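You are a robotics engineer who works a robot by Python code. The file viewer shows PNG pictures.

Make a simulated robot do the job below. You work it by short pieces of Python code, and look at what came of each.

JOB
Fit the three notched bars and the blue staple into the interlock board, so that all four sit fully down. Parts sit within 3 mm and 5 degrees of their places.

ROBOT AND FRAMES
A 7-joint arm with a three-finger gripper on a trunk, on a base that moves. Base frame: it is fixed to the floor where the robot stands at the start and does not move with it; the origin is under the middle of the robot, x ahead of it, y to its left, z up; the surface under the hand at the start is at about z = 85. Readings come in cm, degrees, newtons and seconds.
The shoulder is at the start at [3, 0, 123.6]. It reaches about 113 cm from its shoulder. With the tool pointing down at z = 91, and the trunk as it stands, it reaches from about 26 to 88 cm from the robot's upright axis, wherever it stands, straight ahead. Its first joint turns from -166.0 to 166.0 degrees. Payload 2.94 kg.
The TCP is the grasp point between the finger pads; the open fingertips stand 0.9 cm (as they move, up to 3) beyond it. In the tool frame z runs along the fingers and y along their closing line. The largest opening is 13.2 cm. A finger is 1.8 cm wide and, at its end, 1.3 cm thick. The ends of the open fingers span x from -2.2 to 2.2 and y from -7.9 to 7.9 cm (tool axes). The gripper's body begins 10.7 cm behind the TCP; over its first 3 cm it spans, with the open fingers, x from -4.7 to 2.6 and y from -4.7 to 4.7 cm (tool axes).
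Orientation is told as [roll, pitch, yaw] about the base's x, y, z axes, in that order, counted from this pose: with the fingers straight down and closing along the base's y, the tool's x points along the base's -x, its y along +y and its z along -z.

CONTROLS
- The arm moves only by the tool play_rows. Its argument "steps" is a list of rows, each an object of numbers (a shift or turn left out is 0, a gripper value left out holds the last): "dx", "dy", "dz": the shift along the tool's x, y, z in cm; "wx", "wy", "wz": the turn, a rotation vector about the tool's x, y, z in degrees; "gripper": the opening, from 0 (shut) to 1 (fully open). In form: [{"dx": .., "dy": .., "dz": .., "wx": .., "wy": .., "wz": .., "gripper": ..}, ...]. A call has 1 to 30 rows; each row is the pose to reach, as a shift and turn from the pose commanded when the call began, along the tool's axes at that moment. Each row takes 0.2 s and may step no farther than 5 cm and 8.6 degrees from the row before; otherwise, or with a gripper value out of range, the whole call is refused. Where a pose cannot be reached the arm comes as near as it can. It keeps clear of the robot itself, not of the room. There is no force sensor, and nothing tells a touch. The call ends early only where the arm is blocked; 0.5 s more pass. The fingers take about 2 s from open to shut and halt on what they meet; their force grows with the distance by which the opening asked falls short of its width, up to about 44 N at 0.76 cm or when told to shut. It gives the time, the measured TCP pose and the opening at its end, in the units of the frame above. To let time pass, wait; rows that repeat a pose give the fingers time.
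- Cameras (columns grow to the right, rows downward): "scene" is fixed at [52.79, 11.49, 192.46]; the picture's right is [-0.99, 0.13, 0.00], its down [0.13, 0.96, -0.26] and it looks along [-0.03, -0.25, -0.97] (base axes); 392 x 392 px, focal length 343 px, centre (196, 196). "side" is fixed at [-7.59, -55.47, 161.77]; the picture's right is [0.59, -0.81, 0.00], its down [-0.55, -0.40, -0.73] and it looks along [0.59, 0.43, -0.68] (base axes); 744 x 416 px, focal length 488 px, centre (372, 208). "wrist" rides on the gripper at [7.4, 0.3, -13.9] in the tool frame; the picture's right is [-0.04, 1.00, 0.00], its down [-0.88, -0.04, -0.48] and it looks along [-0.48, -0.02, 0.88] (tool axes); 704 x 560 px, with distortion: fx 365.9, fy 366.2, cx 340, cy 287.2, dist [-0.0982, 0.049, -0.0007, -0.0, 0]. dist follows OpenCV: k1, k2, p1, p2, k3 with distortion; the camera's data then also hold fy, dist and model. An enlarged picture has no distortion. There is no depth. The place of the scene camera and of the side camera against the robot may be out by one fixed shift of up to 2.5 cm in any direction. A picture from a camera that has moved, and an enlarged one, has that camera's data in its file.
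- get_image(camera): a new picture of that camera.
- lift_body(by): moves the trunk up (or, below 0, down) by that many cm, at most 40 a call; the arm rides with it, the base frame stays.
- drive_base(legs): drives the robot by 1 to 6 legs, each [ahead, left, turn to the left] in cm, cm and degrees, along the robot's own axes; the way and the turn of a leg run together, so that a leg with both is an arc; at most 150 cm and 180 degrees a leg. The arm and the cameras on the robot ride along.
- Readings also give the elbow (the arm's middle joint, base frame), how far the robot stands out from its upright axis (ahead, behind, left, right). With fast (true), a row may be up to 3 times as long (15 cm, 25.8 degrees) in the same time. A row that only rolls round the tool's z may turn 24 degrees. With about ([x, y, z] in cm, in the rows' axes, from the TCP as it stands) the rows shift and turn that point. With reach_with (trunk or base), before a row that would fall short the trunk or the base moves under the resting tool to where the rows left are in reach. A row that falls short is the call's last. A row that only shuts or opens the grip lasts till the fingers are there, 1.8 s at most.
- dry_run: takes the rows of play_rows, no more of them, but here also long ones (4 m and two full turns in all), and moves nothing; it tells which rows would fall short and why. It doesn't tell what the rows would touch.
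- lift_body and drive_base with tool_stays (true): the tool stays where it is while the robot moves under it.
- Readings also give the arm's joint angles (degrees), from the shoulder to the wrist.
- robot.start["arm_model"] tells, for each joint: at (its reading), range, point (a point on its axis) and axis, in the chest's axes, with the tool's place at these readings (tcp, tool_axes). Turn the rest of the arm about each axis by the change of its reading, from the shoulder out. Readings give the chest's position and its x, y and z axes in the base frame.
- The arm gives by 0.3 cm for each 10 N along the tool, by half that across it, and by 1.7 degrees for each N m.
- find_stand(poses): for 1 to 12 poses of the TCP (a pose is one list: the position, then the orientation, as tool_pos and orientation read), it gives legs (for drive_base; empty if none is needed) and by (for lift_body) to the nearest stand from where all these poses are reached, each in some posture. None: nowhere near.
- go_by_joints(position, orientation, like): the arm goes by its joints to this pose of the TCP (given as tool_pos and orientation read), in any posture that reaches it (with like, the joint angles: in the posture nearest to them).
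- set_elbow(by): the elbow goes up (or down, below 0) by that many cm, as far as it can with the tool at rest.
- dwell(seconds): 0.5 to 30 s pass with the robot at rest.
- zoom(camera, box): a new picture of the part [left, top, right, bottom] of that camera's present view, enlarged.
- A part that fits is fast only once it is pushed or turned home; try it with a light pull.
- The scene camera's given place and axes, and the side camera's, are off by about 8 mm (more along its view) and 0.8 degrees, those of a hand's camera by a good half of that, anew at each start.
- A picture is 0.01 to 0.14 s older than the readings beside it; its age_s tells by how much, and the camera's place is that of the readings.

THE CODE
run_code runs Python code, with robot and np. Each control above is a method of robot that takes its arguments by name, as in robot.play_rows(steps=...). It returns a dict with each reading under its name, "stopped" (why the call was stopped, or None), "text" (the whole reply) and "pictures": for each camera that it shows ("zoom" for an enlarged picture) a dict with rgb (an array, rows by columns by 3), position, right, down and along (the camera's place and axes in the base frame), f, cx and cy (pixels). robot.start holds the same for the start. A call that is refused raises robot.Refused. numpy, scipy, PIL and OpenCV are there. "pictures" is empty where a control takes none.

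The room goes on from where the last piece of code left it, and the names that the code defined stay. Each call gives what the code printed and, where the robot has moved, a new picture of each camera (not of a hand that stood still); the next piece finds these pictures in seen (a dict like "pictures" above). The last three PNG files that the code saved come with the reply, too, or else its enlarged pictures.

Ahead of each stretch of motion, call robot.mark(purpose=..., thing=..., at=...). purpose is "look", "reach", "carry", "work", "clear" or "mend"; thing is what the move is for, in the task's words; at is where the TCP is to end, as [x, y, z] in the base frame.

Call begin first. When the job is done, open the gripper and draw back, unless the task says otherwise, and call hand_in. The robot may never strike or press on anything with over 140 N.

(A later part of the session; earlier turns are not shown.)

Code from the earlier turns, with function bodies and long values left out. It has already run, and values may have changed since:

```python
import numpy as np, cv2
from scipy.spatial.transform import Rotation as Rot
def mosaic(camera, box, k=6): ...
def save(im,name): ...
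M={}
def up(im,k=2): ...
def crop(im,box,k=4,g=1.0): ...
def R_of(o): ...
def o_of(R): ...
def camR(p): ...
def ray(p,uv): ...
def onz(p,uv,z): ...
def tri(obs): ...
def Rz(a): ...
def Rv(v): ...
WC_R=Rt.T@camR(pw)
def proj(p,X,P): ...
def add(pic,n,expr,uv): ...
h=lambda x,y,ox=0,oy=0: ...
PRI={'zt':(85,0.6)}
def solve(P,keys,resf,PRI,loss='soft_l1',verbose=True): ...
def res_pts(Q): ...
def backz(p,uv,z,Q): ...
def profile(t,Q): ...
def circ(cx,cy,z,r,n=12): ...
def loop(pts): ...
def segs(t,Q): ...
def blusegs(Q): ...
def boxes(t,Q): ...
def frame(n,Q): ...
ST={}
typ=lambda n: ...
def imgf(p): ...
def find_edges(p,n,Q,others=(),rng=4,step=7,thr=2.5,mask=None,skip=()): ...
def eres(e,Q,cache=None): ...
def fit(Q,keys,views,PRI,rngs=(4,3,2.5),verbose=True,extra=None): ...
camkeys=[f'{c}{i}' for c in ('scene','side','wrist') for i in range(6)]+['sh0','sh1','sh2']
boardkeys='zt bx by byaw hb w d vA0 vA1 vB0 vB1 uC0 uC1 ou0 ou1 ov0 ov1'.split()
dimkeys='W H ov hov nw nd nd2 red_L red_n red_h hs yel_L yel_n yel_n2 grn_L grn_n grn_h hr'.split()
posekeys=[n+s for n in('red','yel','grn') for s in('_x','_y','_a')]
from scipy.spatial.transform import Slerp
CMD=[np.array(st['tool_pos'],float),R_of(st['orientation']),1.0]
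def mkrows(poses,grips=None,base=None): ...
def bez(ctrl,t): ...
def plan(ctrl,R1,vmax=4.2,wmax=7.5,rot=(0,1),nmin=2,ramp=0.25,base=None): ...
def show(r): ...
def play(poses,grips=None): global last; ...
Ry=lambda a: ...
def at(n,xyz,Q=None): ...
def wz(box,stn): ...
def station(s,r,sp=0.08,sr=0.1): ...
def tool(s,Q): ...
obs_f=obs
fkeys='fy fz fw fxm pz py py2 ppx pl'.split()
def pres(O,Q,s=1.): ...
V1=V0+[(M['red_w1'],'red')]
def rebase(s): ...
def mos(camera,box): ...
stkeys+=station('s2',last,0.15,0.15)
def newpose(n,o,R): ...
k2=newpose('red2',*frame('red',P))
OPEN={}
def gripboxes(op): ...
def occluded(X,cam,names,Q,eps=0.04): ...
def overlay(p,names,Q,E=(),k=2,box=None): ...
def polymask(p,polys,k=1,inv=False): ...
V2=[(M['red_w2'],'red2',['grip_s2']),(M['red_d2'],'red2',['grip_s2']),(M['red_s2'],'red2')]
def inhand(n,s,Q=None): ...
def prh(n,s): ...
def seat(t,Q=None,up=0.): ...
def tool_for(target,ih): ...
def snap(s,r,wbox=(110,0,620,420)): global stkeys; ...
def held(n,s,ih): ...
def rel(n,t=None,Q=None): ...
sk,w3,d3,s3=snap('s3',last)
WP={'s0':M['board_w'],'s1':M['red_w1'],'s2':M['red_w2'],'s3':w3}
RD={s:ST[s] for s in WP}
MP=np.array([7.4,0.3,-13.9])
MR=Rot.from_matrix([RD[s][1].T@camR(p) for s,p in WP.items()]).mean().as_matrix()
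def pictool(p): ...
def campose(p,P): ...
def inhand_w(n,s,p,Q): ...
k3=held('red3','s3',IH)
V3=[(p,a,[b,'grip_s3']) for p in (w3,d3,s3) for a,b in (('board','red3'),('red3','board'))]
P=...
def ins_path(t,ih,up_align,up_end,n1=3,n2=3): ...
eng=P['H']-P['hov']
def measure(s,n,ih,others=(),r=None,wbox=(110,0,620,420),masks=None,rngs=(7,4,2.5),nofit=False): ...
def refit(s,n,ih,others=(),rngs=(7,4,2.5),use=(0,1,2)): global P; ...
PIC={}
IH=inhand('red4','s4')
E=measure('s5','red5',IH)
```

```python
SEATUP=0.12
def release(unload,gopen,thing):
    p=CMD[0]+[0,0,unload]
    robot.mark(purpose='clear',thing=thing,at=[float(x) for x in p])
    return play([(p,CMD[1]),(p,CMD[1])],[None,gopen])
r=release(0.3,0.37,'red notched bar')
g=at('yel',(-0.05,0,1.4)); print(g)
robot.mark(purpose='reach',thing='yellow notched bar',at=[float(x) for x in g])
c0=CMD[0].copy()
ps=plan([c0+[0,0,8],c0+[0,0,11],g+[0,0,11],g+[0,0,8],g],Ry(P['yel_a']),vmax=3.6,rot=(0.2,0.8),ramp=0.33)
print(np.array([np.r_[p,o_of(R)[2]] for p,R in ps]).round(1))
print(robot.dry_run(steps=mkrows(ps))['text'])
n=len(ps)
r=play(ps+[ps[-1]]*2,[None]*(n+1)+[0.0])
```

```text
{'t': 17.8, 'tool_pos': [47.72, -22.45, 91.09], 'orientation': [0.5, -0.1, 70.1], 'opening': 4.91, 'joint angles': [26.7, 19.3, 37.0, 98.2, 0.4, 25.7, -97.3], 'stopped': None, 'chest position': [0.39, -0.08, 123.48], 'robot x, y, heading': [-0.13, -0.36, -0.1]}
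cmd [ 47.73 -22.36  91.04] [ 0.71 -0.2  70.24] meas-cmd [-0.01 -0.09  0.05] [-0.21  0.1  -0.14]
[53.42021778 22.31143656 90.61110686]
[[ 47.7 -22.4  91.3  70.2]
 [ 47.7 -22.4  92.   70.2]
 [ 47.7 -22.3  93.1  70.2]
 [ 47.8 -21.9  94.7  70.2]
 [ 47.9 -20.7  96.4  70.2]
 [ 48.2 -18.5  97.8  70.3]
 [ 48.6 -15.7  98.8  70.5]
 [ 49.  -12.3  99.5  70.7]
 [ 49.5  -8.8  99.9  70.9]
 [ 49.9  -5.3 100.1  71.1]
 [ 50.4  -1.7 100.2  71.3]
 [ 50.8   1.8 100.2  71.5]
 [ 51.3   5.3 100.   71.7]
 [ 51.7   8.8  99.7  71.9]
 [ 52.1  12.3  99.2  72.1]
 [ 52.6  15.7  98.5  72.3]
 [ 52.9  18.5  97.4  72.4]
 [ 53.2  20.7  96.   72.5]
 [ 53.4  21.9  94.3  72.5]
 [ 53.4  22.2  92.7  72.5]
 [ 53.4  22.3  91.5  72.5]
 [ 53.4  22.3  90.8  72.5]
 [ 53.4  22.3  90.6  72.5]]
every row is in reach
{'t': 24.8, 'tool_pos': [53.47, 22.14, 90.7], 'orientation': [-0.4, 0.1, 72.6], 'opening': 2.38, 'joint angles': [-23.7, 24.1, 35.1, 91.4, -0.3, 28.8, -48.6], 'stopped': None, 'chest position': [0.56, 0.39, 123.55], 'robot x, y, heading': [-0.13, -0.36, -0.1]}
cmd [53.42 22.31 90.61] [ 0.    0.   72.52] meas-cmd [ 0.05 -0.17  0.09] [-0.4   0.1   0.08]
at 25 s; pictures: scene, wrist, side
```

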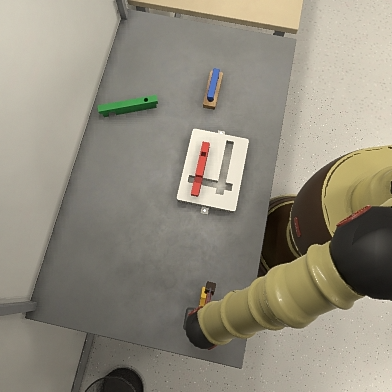

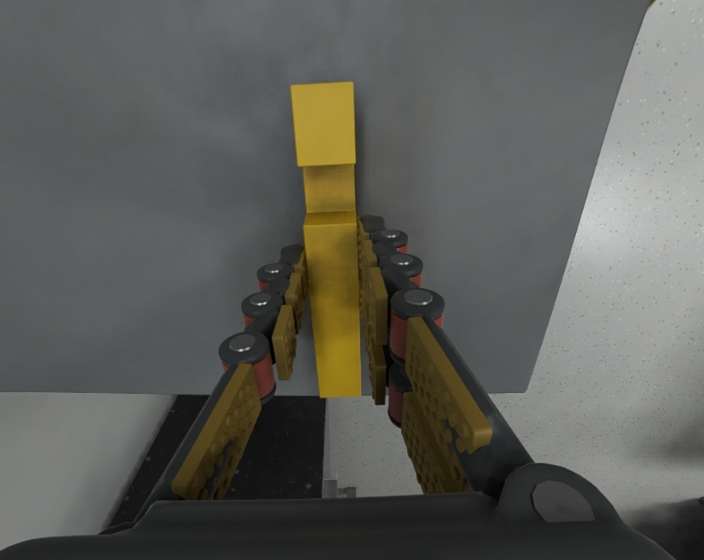

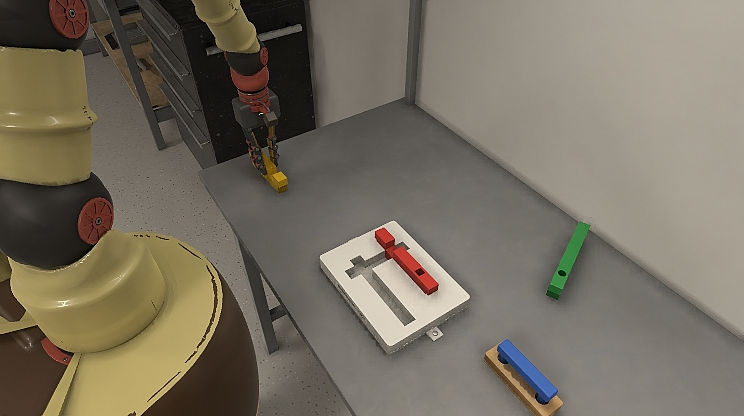

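```python
def grabsnap(s,r,dbox,wbox=(120,45,580,430)):
    global stkeys
    k=station(s,r); stkeys+=k; OPEN[s]=r['opening']; RD[s]=ST[s]
    w=wz(wbox,s); WP[s]=w; a=pictool(w); ST[s]=((a[0]+RD[s][0])/2,Rot.from_matrix([a[1],RD[s][1]]).mean().as_matrix())
    for i in range(6): PRI[f'{s}_{i}']=(0,0.1 if i<3 else 0.12)
    d=mos('side',dbox); PIC[s]=(w,d); return k,w,d
sk,w6,d6=grabsnap('s6',last,[207,130,331,199])
k6=newpose('yel6',*frame('yel',P))
V6=[(w6,'yel6',['grip_s6']),(d6,'yel6',['grip_s6'])]
PRI['yel6_z']=(P['zt']+P['H'],0.02)
P,E=fit(P,k6+sk,V6,PRI,rngs=(10,5,2.5)); prh('yel6','s6'); print(tool('s6',P)[0],o_of(tool('s6',P)[1]))
save(np.vstack([overlay(w6,['yel6','grip_s6'],P,E,k=1),overlay(d6,['yel6','grip_s6'],P,E,k=1)[:,:704]]),'a.png')
bd=mos('side',[345,205,469,330]); bs=mos('scene',[176,135,241,205])
kf=newpose('redF',*frame('red5',P))
P,E=fit(P,kf,[(bd,'redF',['board']),(bs,'redF',['board'])],PRI,rngs=(4,2.5)); rel('redF')
save(overlay(bs,['board','redF'],P,E),'b.png')
```

```text
yel6_x 53.534±0.019; yel6_y 22.231±0.023; yel6_z 89.214±0.019; yel6_a 72.528±0.084; yel6_rx -0.384±0.167; yel6_ry -0.133±0.135; s6_0 0.078±0.019; s6_1 0.088±0.023; s6_2 0.017±0.028; s6_3 0.009±0.108; s6_4 -0.019±0.113; s6_5 0.006±0.085
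wrist:yel6 n=158 med=0.13 | side:yel6 n=111 med=0.11
in hand [-0.009  0.002  1.534] [-0.02 -0.13 -0.12]
[53.52357723 22.22467778 90.74789636] [-3.61279172e-01 -5.90023430e-03  7.26503422e+01]
redF_x 47.934±0.006; redF_y -21.874±0.004; redF_z 89.792±0.009; redF_a 70.170±0.039; redF_rx 0.264±0.157; redF_ry -0.011±0.059
side:redF n=207 med=0.15 | scene:redF n=142 med=0.28
redF vs seat (along,across,up) [ 0.048 -0.057  0.119] bottom [ 0.049 -0.037] rot [ 0.26 -0.01  0.  ]
at 25 s; pictures: a.png, b.png
```

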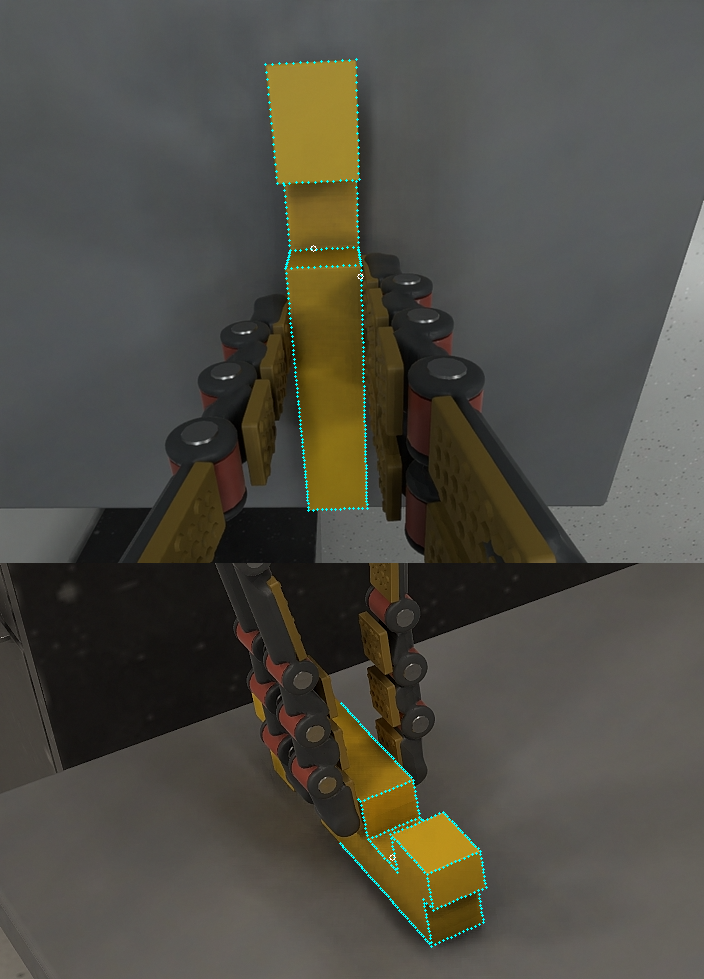

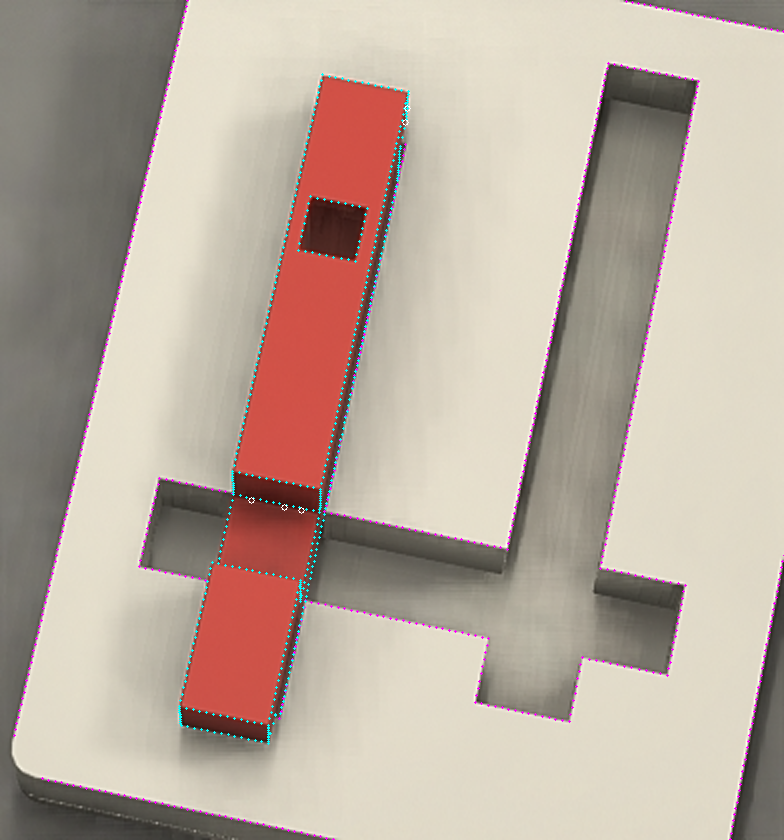

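```python
OFF={'red':np.zeros(3),'yel':np.array([0.025,0.025,0.]),'grn':np.zeros(3)}
def seat(t,Q=None,up=0.):
    Q=Q or P; o,R=frame('board',Q); z=Q['hov']+SEATUP+up
    if t=='red': return o+R@([Q['d'],(Q['vB0']+Q['vB1'])/2,z]+OFF[t]),R@Rz(90)
    if t=='grn': return o+R@([-Q['d'],(Q['vA0']+Q['vA1'])/2,z]+OFF[t]),R@Rz(90)
    if t=='yel': return o+R@([(Q['uC0']+Q['uC1'])/2,0,z]+OFF[t]),R
eng=P['H']-P['hov']-SEATUP
IH=inhand('yel6','s6')
tp,tR=tool_for(seat('yel',up=eng+2.4),IH); print(tp,o_of(tR))
rebase('s6')
robot.mark(purpose='carry',thing='yellow notched bar',at=[float(x) for x in tool_for(seat('yel'),IH)[0]])
c0=CMD[0].copy()
ps=plan([c0+[0,0,9],c0+[0,0,13],tp+[0,0,7],tp+[0,0,6],tp],tR,vmax=3.6,wmax=7.5,rot=(0.14,0.88),ramp=0.3)
print(np.array([np.r_[p,o_of(R)[2]] for p,R in ps]).round(1))
print(robot.dry_run(steps=mkrows(ps))['text'])
r=play(ps)
measure('s7','yel7',IH,nofit=True)
w,d,sc=PIC['s7']; names=['board','redF','yel7','grip_s7']
save(overlay(w,names,P),'a.png'); save(overlay(d,names,P),'b.png'); save(overlay(sc,names,P),'c.png')
```

```text
[ 45.49463118 -17.03755304  96.08012077] [  0.02307135   0.125992   -19.70919431]
[[ 53.5  22.2  91.   72.7]
 [ 53.5  22.2  91.8  72.7]
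 [ 53.5  22.2  93.1  72.6]
 [ 53.4  21.8  95.   71.3]
 [ 53.2  20.7  97.1  67.6]
 [ 52.7  18.4  98.8  61.5]
 [ 52.1  15.4 100.1  54. ]
 [ 51.5  12.2 100.9  46.6]
 [ 50.8   9.  101.5  39.2]
 [ 50.1   5.7 101.8  31.7]
 [ 49.5   2.4 102.   24.3]
 [ 48.8  -0.9 102.1  16.9]
 [ 48.1  -4.2 102.1   9.5]
 [ 47.5  -7.5 101.9   2. ]
 [ 46.8 -10.7 101.5  -5.4]
 [ 46.2 -13.5 100.9 -12.4]
 [ 45.8 -15.6  99.9 -17.1]
 [ 45.5 -16.8  98.5 -19.4]
 [ 45.5 -17.   97.1 -19.7]
 [ 45.5 -17.   96.3 -19.7]
 [ 45.5 -17.   96.1 -19.7]]
every row is in reach
{'t': 29.8, 'tool_pos': [45.39, -16.92, 96.02], 'orientation': [-0.2, 0.1, -19.9], 'opening': 2.38, 'joint angles': [22.0, 9.0, 38.0, 106.0, -0.1, 26.9, -2.0], 'stopped': None, 'chest position': [0.58, -0.08, 123.46], 'robot x, y, heading': [-0.13, -0.36, -0.1]}
cmd [ 45.49 -17.04  96.08] [  0.02   0.13 -19.71] meas-cmd [-0.1   0.12 -0.06] [-0.22 -0.03 -0.19]
at 30 s; pictures: scene, wrist, side, a.png, b.png, c.png
```

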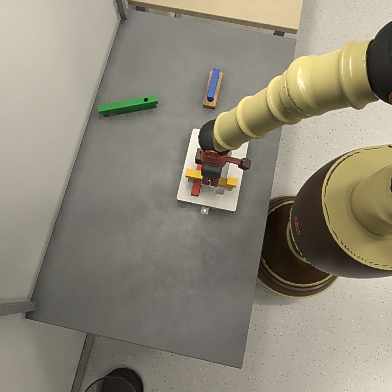

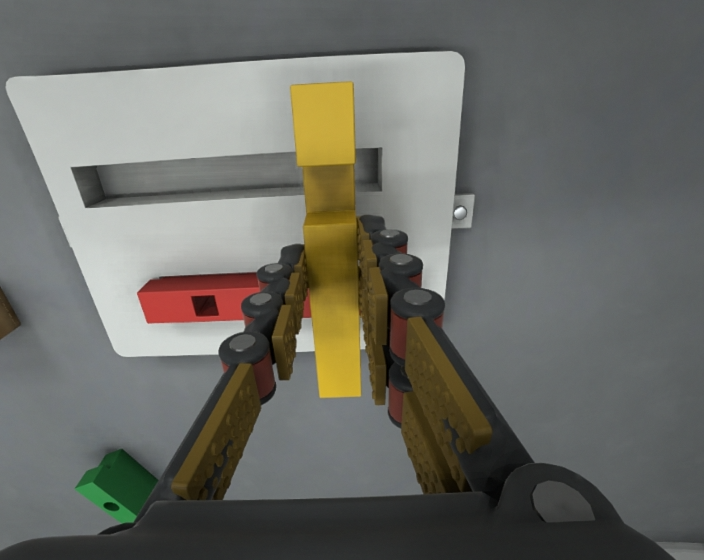

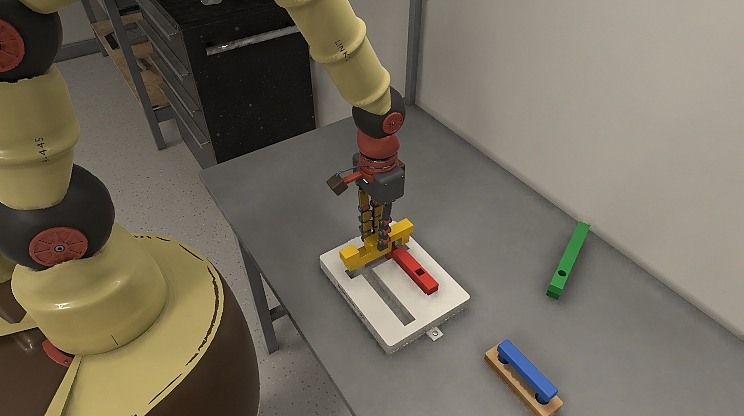

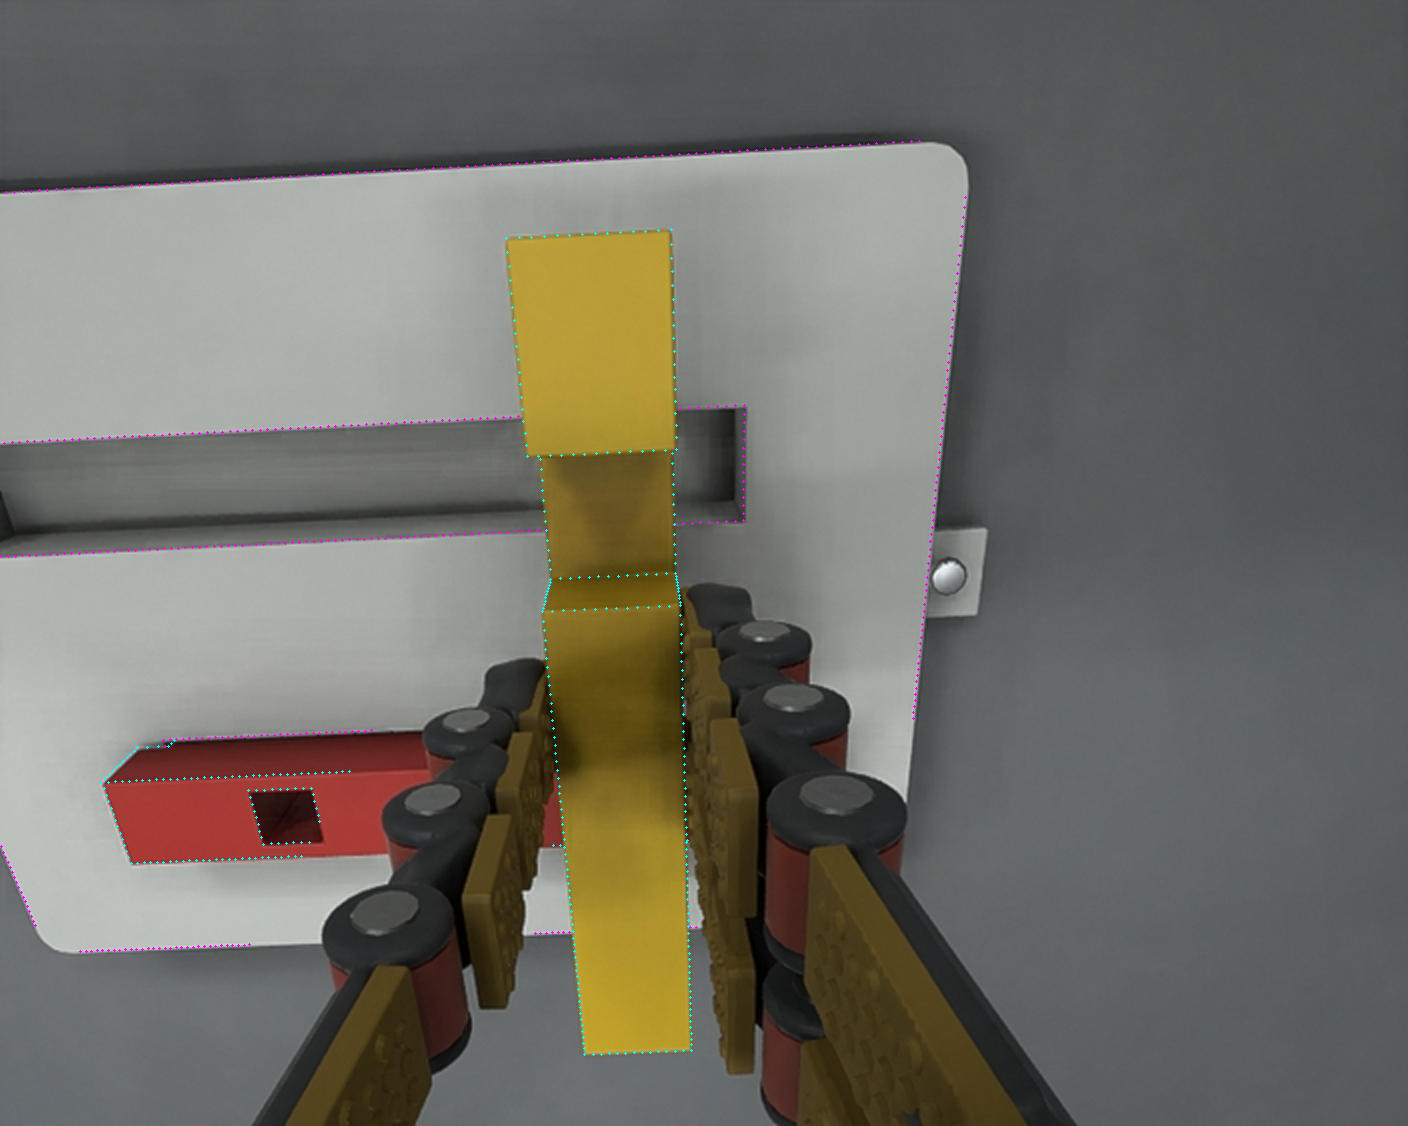

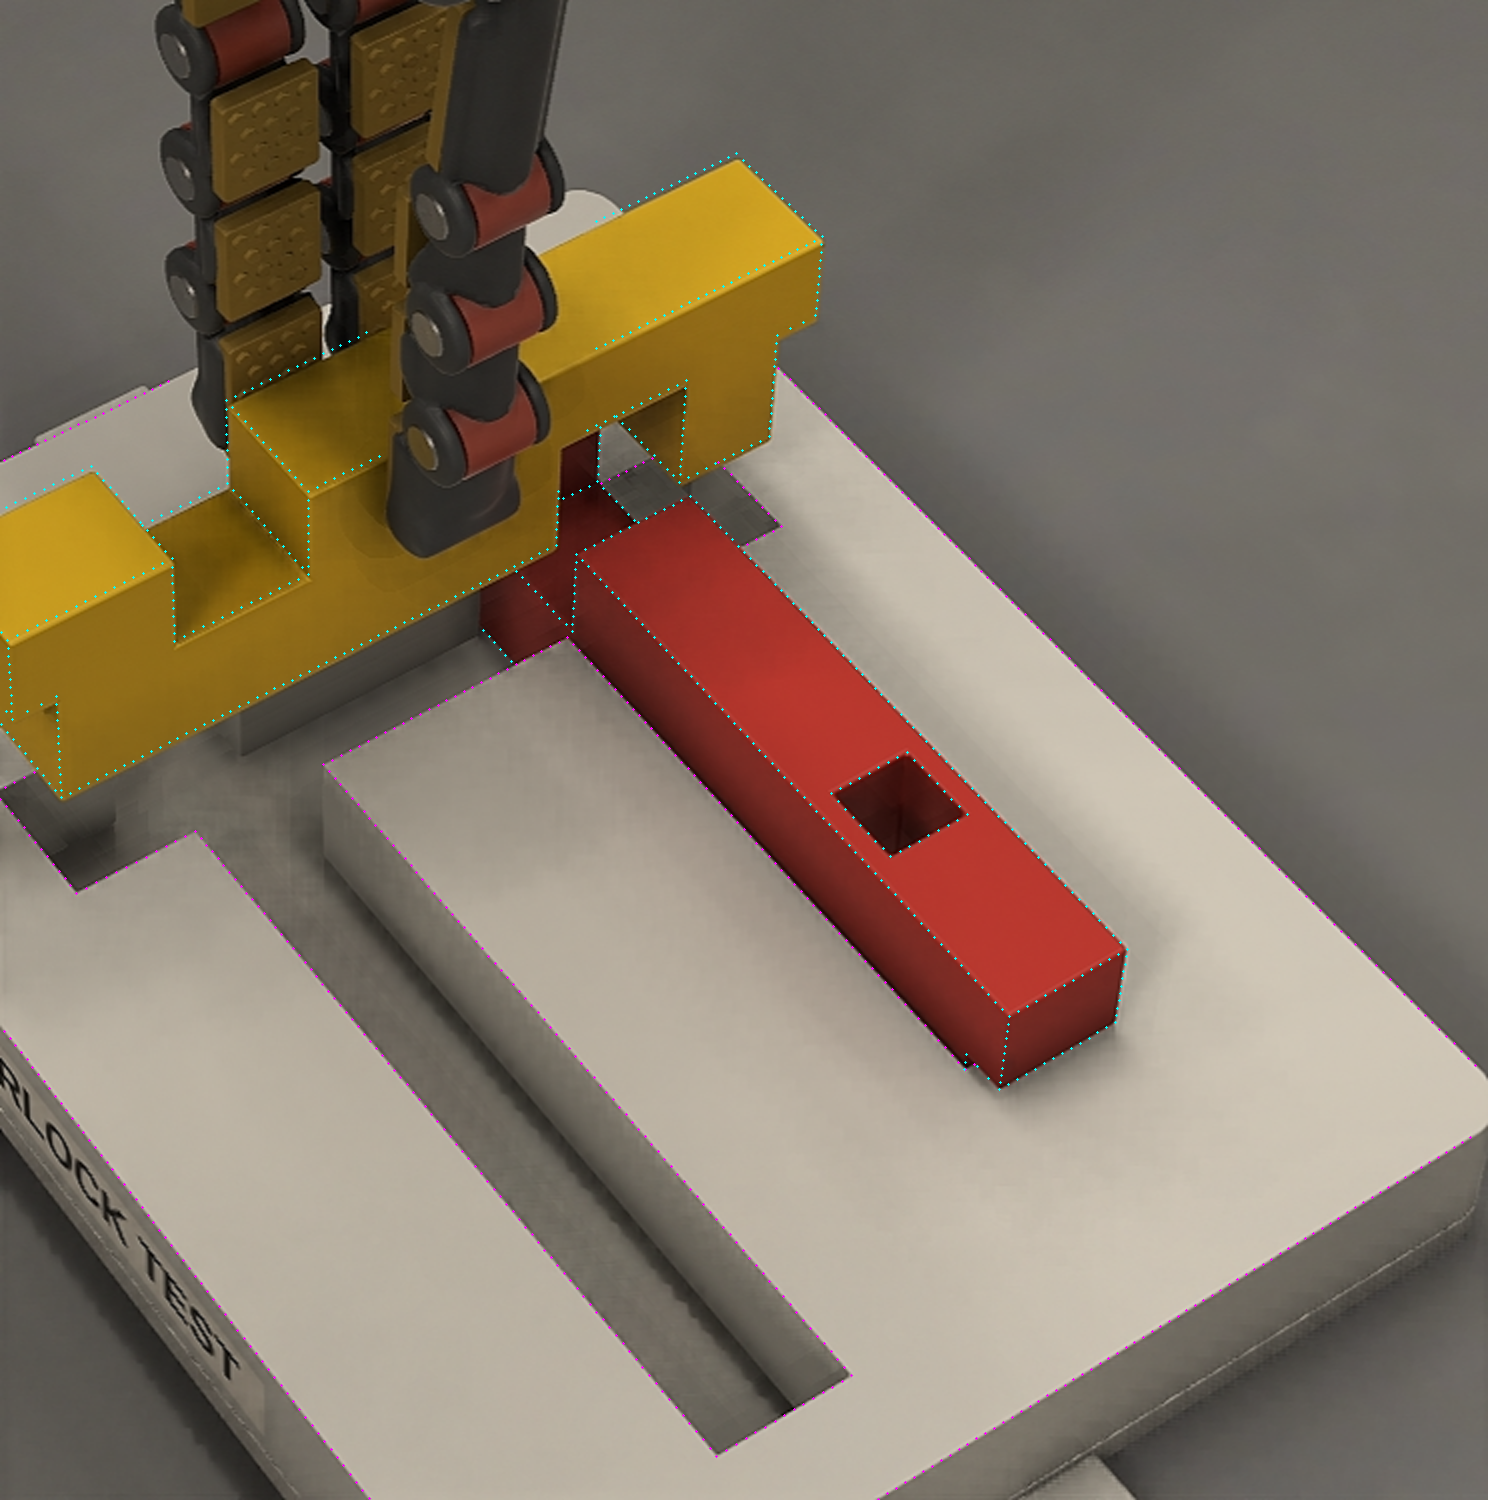

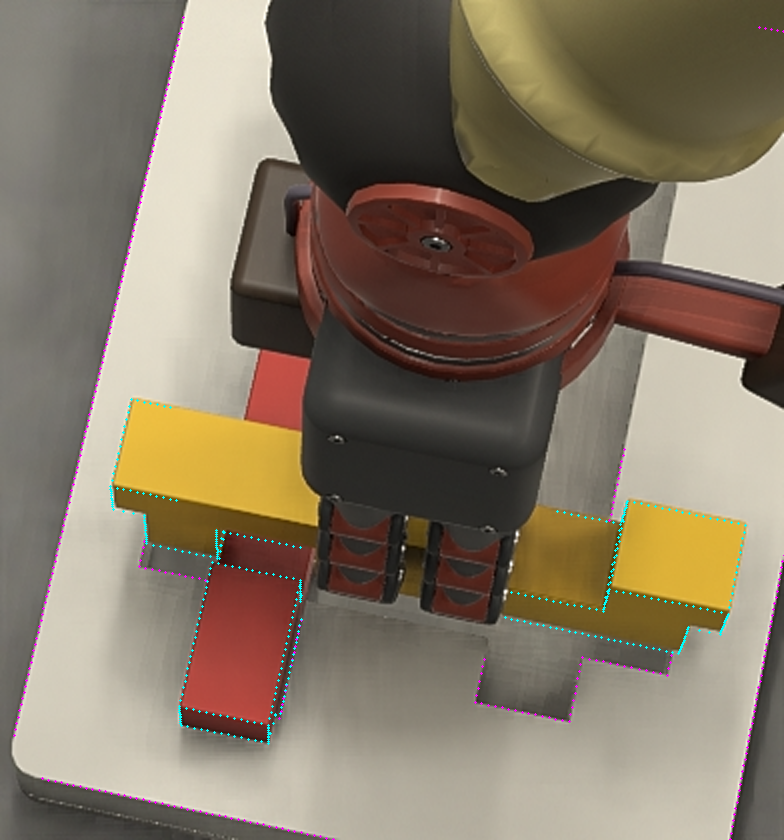

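```python
E=refit('s7','yel7',IH,['redF'])
P2,E=fit(P,['yel_L','yel_n','yel_n2','nd2']+[f's7_{i}' for i in range(6)]+['yel7'+s for s in('_x','_y','_z','_a','_rx','_ry')],[(p,a,[x for x in ['board','redF','yel7','grip_s7'] if x!=a]) for p in PIC['s7'] for a in ('board','yel7')],PRI,rngs=(3,2.5)); rel('yel7',Q=P2)
```

```text
s7_0 -0.039±0.008; s7_1 -0.058±0.008; s7_2 -0.028±0.015; s7_3 0.146±0.052; s7_4 -0.007±0.069; s7_5 0.050±0.040; yel7_x 45.280±0.006; yel7_y -16.951±0.005; yel7_z 94.396±0.007; yel7_a -19.886±0.036; yel7_rx 0.220±0.120; yel7_ry 0.049±0.055
wrist:board n=219 med=0.08 | wrist:yel7 n=145 med=0.25 | side:board n=364 med=0.05 | side:yel7 n=201 med=0.16 | scene:board n=114 med=0.05 | scene:yel7 n=64 med=0.11
yel7 vs seat (along,across,up) [-0.237  0.006  4.603] bottom [-0.24   0.022] rot [ 0.22  0.05 -0.05]
in hand [-1.000e-03 -2.200e-02  1.538e+00] [ 0.22 -0.11 -0.12]
tool [ 45.29 -16.93  95.93] [  0.     0.16 -19.76] minus cmd [-0.2   0.11 -0.15] [-0.02  0.03 -0.05]
yel_L 15.783±0.012; yel_n 3.903±0.011; yel_n2 -3.604±0.008; nd2 2.480±0.020; s7_0 -0.042±0.009; s7_1 -0.057±0.008; s7_2 -0.025±0.015; s7_3 0.148±0.051; s7_4 -0.023±0.070; s7_5 0.055±0.040; yel7_x 45.286±0.007; yel7_y -16.952±0.005; yel7_z 94.395±0.007; yel7_a -19.869±0.039; yel7_rx 0.219±0.122; yel7_ry 0.075±0.067
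wrist:board n=218 med=0.08 | wrist:yel7 n=145 med=0.22 | side:board n=364 med=0.05 | side:yel7 n=200 med=0.17 | scene:board n=114 med=0.05 | scene:yel7 n=64 med=0.11
yel7 vs seat (along,across,up) [-0.231  0.006  4.602] bottom [-0.237  0.023] rot [ 0.22  0.07 -0.04]
at 30 s; pictures: none, as the robot has not moved
```

```python
IH=inhand('yel7','s7'); rebase('s7')
r=play(ins_path('yel',IH,eng+2.1,eng+0.3,n1=2,n2=4))
E=measure('s8','yel8',IH,['redF'])
```

```text
{'t': 31.4, 'tool_pos': [45.63, -17.14, 94.23], 'orientation': [-0.2, 0.1, -19.9], 'opening': 2.38, 'joint angles': [21.9, 11.1, 38.9, 104.7, -0.1, 25.2, -2.0], 'stopped': None, 'chest position': [0.59, -0.09, 123.46], 'robot x, y, heading': [-0.13, -0.36, -0.1]}
cmd [ 45.51 -17.01  93.98] [ -0.22   0.11 -19.71] meas-cmd [ 0.12 -0.13  0.25] [ 0.02 -0.01 -0.19]
s8_0 -0.028±0.008; s8_1 0.096±0.008; s8_2 -0.164±0.015; s8_3 -0.009±0.067; s8_4 -0.063±0.077; s8_5 0.099±0.043; yel8_x 45.619±0.005; yel8_y -17.001±0.005; yel8_z 92.562±0.007; yel8_a -19.864±0.037; yel8_rx 0.269±0.127; yel8_ry 0.056±0.056
wrist:board n=226 med=0.12 | wrist:yel8 n=145 med=0.26 | side:board n=358 med=0.05 | side:yel8 n=200 med=0.14 | scene:board n=106 med=0.05 | scene:yel8 n=62 med=0.13
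yel8 vs seat (along,across,up) [0.098 0.074 2.769] bottom [0.094 0.094] rot [ 0.27  0.06 -0.03]
in hand [ 0.006 -0.018  1.518] [ 0.39  0.05 -0.13]
tool [ 45.63 -16.98  94.08] [ -0.12   0.   -19.74] minus cmd [0.12 0.03 0.1 ] [ 0.1  -0.1  -0.03]
at 31 s; pictures: scene, wrist, side, 116_zoom.png, 117_zoom.png, 118_zoom.png
```

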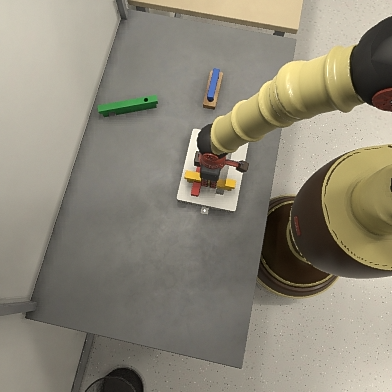

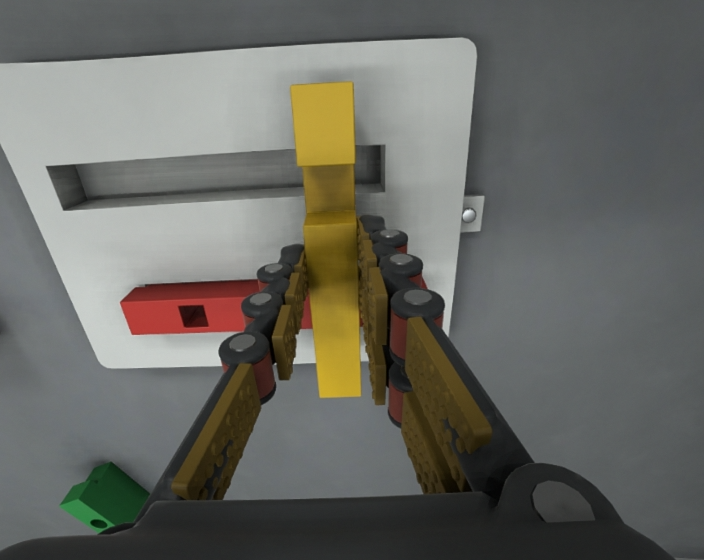

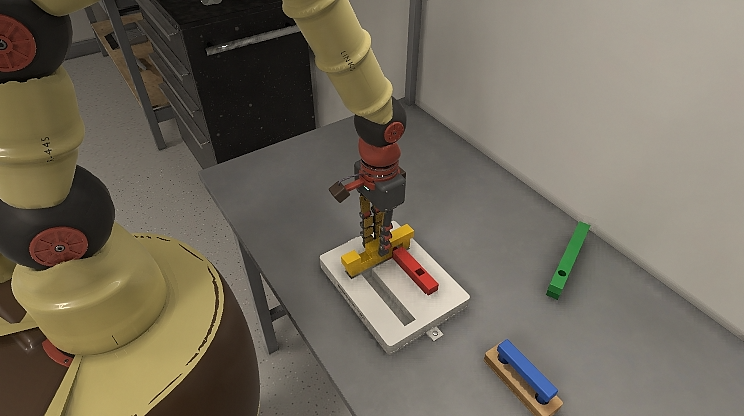

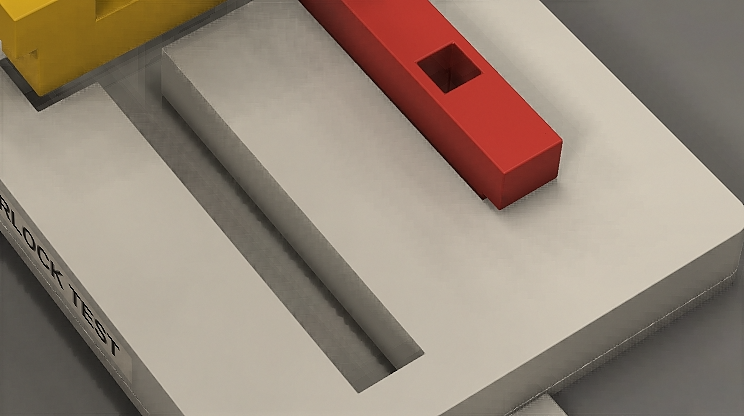

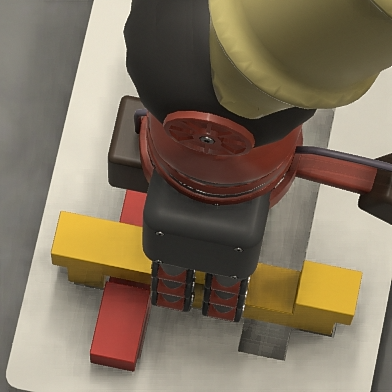

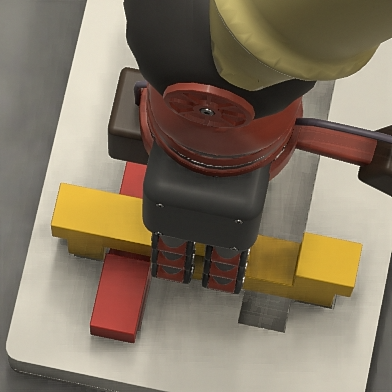

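```python
def shift_path(n,up_align,up_end,n1=2,n2=2,gain=1.0,ref=None):
    # pure translation that centres the part's lower edge on its seat
    o,R=frame(n,P); so,sR=seat(n[:3]); ref=[0,0,-P['H']] if ref is None else ref
    e=(o+R@ref)-(so+sR@ref); up=(o-so)[2]
    p0=CMD[0].copy(); p1=p0+[-gain*e[0],-gain*e[1],up_align-up]; p2=p1+[0,0,up_end-up_align]
    out=[(p0+(p1-p0)*[1,1,(i+1)/n1],CMD[1]) for i in range(n1)]+[(p1+(p2-p1)*(i+1)/n2,CMD[1]) for i in range(n2)]
    print('shift',(p2-p0).round(3)); return out
IH=inhand('yel8','s8'); rebase('s8')
r=play(shift_path('yel8',eng+0.25,eng-0.45))
E=measure('s9','yel9',IH,['redF'])
save(overlay(PIC['s9'][1],['board','redF','yel9','grip_s9'],P,E,box=[0,60,600,560]),'a.png')
```

```text
shift [-0.121 -0.057 -0.865]
{'t': 32.6, 'tool_pos': [45.45, -17.12, 93.21], 'orientation': [-0.2, 0.1, -19.9], 'opening': 2.38, 'joint angles': [22.1, 11.8, 39.4, 104.5, 0.0, 24.2, -2.3], 'stopped': None, 'chest position': [0.6, -0.1, 123.46], 'robot x, y, heading': [-0.13, -0.36, -0.1]}
cmd [ 45.51 -17.04  93.21] [ -0.12   0.   -19.74] meas-cmd [-0.06 -0.08 -0.  ] [-0.08  0.1  -0.16]
s9_0 -0.004±0.008; s9_1 -0.001±0.007; s9_2 0.017±0.014; s9_3 0.033±0.068; s9_4 0.003±0.080; s9_5 0.047±0.043; yel9_x 45.496±0.006; yel9_y -17.095±0.005; yel9_z 91.688±0.008; yel9_a -19.862±0.039; yel9_rx 0.173±0.141; yel9_ry 0.113±0.064
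wrist:board n=231 med=0.08 | wrist:yel9 n=144 med=0.24 | side:board n=361 med=0.04 | side:yel9 n=153 med=0.22 | scene:board n=110 med=0.05 | scene:yel9 n=50 med=0.07
yel9 vs seat (along,across,up) [ 0.015 -0.056  1.895] bottom [ 0.007 -0.043] rot [ 0.17  0.11 -0.03]
in hand [-1.000e-03 -1.600e-02  1.518e+00] [ 0.28 -0.04 -0.12]
tool [ 45.51 -17.08  93.21] [ -0.11   0.16 -19.74] minus cmd [-0.01 -0.04 -0.01] [ 0.01  0.15 -0.  ]
at 33 s; pictures: scene, wrist, side, a.png
```

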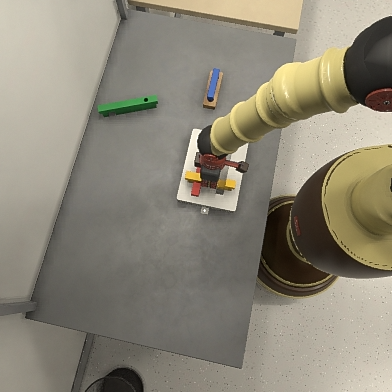

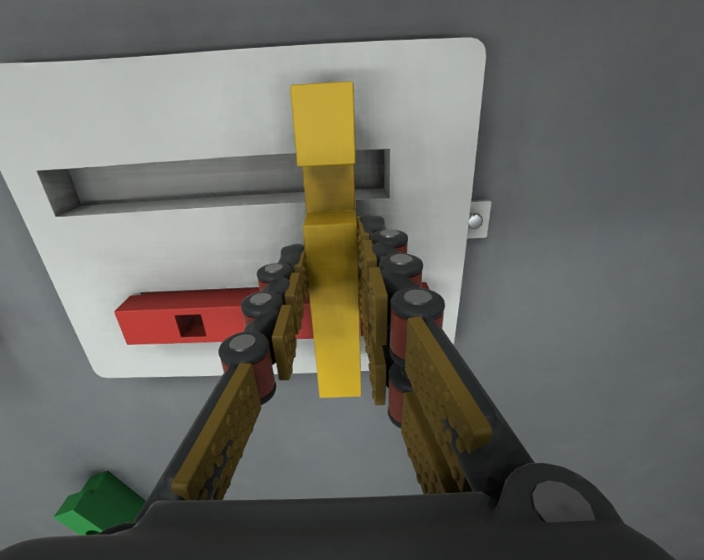

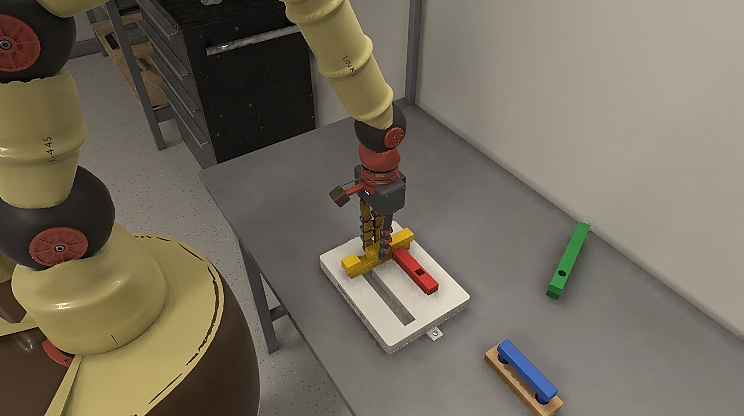

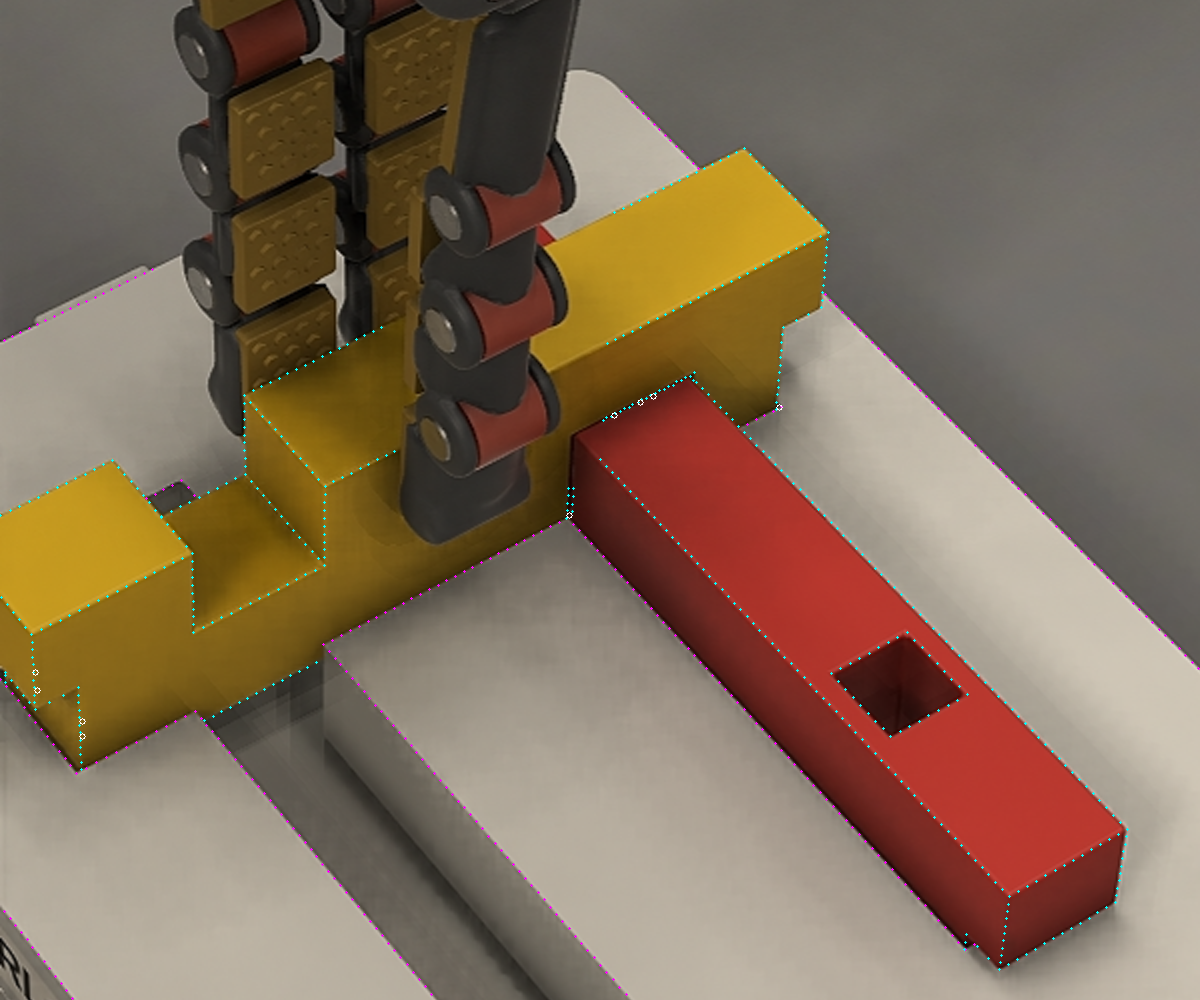

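```python
IH=inhand('yel9','s9'); rebase('s9')
robot.mark(purpose='work',thing='yellow notched bar',at=[float(x) for x in tool_for(seat('yel'),IH)[0]])
r=play(shift_path('yel9',1.85,-0.28,n1=1,n2=5,ref=[3.9,0,-1.9]))
E=measure('s10','yel10',IH,['redF'])
save(overlay(PIC['s10'][1],['board','redF','yel10','grip_s10'],P,E,box=[0,60,600,560]),'a.png')
```

```text
shift [ 0.007  0.053 -2.175]
{'t': 34.1, 'tool_pos': [45.34, -17.14, 91.37], 'orientation': [-0.2, 0.1, -19.9], 'opening': 2.38, 'joint angles': [22.0, 13.9, 40.5, 103.4, -0.2, 22.2, -2.0], 'stopped': None, 'chest position': [0.4, 0.11, 123.46], 'robot x, y, heading': [-0.13, -0.36, -0.1]}
cmd [ 45.51 -17.03  91.03] [ -0.11   0.16 -19.74] meas-cmd [-0.17 -0.11  0.34] [-0.09 -0.06 -0.16]
s10_0 0.099±0.007; s10_1 0.086±0.007; s10_2 -0.063±0.013; s10_3 0.040±0.070; s10_4 -0.000±0.085; s10_5 0.051±0.042; yel10_x 45.419±0.005; yel10_y -17.044±0.005; yel10_z 89.792±0.008; yel10_a -19.867±0.042; yel10_rx 0.087±0.152; yel10_ry -0.091±0.070
wrist:board n=262 med=0.11 | wrist:yel10 n=144 med=0.26 | side:board n=363 med=0.04 | side:yel10 n=131 med=0.21 | scene:board n=106 med=0.04 | scene:yel10 n=45 med=0.11
yel10 vs seat (along,across,up) [-0.075 -0.034 -0.001] bottom [-0.068 -0.027] rot [ 0.09 -0.09 -0.04]
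in hand [-0.003 -0.015  1.527] [ 0.22 -0.18 -0.12]
tool [ 45.42 -17.03  91.32] [ -0.13   0.09 -19.75] minus cmd [-0.09 -0.    0.29] [-0.02 -0.07 -0.01]
at 34 s; pictures: scene, wrist, side, a.png
```

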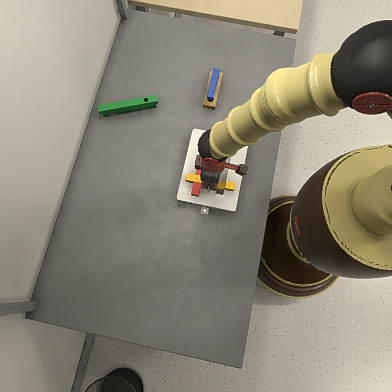

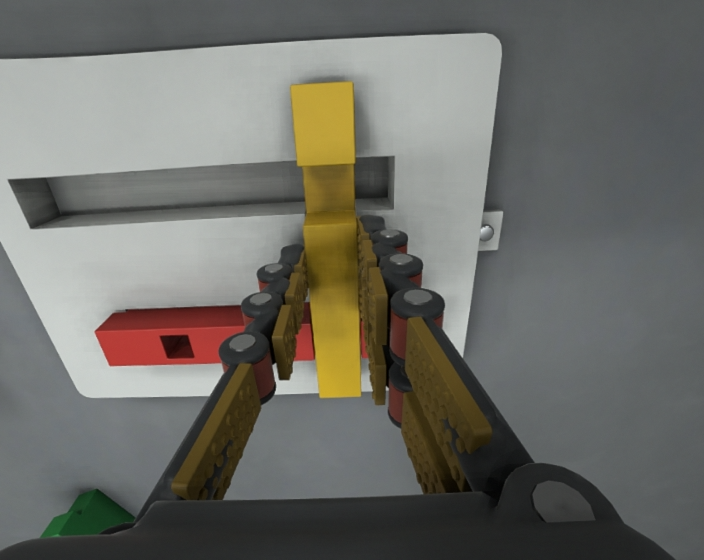

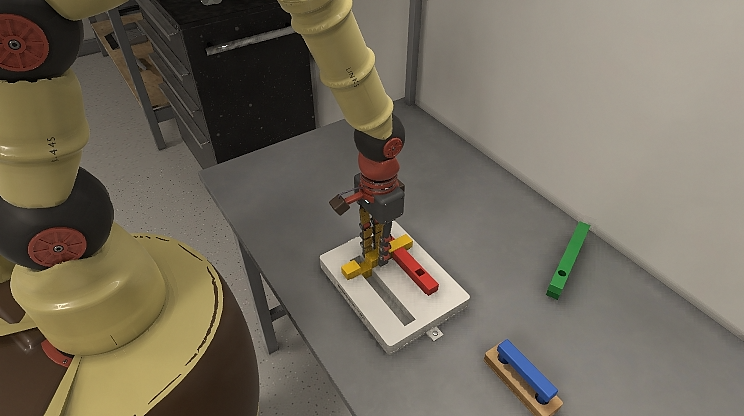

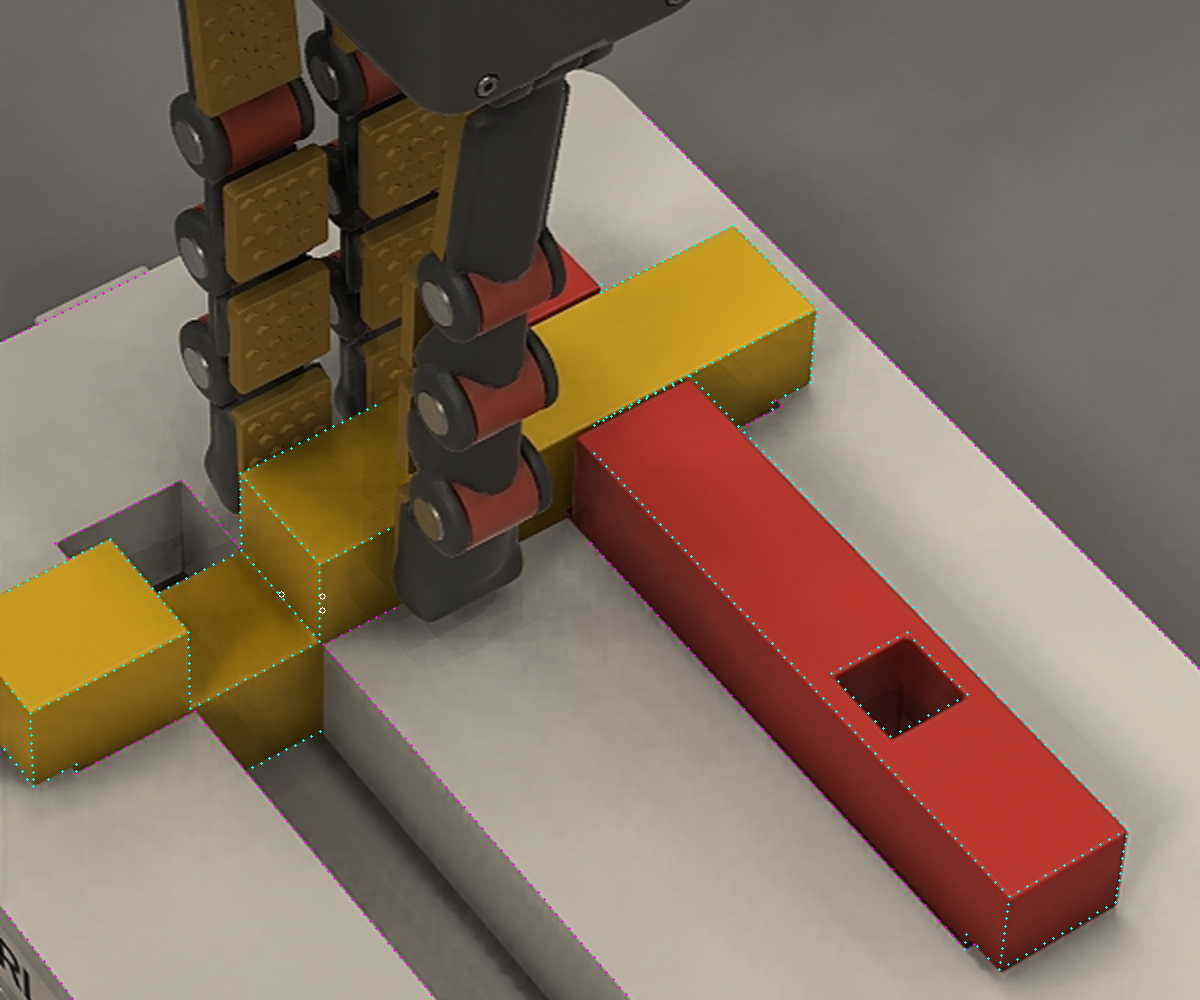

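```python
a=backz(M['grn_d'],(380,8),P['zt'],P); b=backz(M['grn_d'],(740,268),P['zt'],P)
u=(b-a)/np.linalg.norm(b-a); nrm=np.array([-u[1],u[0],0]); 
print('wall dir',u.round(3),'green centre to wall',abs((at('grn',(0,0,0))-a)@nrm),'end',abs((at('grn',(10,1.2,0))-a)@nrm),abs((at('grn',(10,-1.2,0))-a)@nrm))
r=release(0.3,0.37,'yellow notched bar')
g=at('grn',(-0.3,0,1.35)); print(g)
robot.mark(purpose='reach',thing='green notched bar',at=[float(x) for x in g])
c0=CMD[0].copy()
ps=plan([c0+[0,0,8],c0+[0,0,11],g+[0,0,11],g+[0,0,8],g],Ry(P['grn_a']),vmax=3.6,rot=(0.2,0.8),ramp=0.33)
print(np.array([np.r_[p,o_of(R)[2]] for p,R in ps]).round(1))
print(robot.dry_run(steps=mkrows(ps))['text'])
n=len(ps)
r=play(ps+[ps[-1]]*2,[None]*(n+1)+[0.0])
```

```text
wall dir [-0.338 -0.941  0.   ] green centre to wall 12.89204096234412 end 4.196364725647055 3.240914324246144
{'t': 35.2, 'tool_pos': [45.5, -17.17, 91.13], 'orientation': [-0.2, 0.1, -19.9], 'opening': 4.92, 'joint angles': [22.1, 13.8, 40.6, 103.5, -0.2, 22.0, -2.1], 'stopped': None, 'chest position': [0.52, 0.01, 123.5], 'robot x, y, heading': [-0.13, -0.36, -0.1]}
cmd [ 45.51 -17.03  91.33] [ -0.11   0.16 -19.74] meas-cmd [-0.01 -0.14 -0.2 ] [-0.09 -0.06 -0.16]
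[ 68.7379524  -48.09028457  90.56110686]
[[ 4.550e+01 -1.700e+01  9.160e+01 -1.970e+01]
 [ 4.550e+01 -1.700e+01  9.230e+01 -1.970e+01]
 [ 4.560e+01 -1.710e+01  9.360e+01 -1.970e+01]
 [ 4.580e+01 -1.740e+01  9.530e+01 -1.970e+01]
 [ 4.660e+01 -1.850e+01  9.710e+01 -1.940e+01]
 [ 4.800e+01 -2.040e+01  9.850e+01 -1.820e+01]
 [ 4.990e+01 -2.290e+01  9.940e+01 -1.620e+01]
 [ 5.200e+01 -2.570e+01  1.000e+02 -1.380e+01]
 [ 5.410e+01 -2.840e+01  1.002e+02 -1.150e+01]
 [ 5.610e+01 -3.120e+01  1.003e+02 -9.200e+00]
 [ 5.820e+01 -3.400e+01  1.003e+02 -6.900e+00]
 [ 6.030e+01 -3.680e+01  1.000e+02 -4.500e+00]
 [ 6.240e+01 -3.960e+01  9.960e+01 -2.200e+00]
 [ 6.440e+01 -4.230e+01  9.890e+01  1.000e-01]
 [ 6.630e+01 -4.480e+01  9.780e+01  2.200e+00]
 [ 6.770e+01 -4.670e+01  9.640e+01  3.400e+00]
 [ 6.840e+01 -4.770e+01  9.450e+01  3.700e+00]
 [ 6.870e+01 -4.800e+01  9.280e+01  3.700e+00]
 [ 6.870e+01 -4.810e+01  9.160e+01  3.700e+00]
 [ 6.870e+01 -4.810e+01  9.080e+01  3.700e+00]
 [ 6.870e+01 -4.810e+01  9.060e+01  3.700e+00]]
every row is in reach
{'t': 41.6, 'tool_pos': [68.52, -48.11, 90.49], 'orientation': [0.1, 0.3, 3.9], 'opening': 2.42, 'joint angles': [36.3, 63.4, 13.1, 43.2, 0.0, 60.1, -40.1], 'stopped': None, 'chest position': [0.76, -0.43, 123.52], 'robot x, y, heading': [-0.13, -0.36, -0.1]}
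cmd [ 68.74 -48.09  90.56] [0.   0.   3.68] meas-cmd [-0.22 -0.02 -0.07] [0.1  0.3  0.22]
at 42 s; pictures: scene, wrist, side
```

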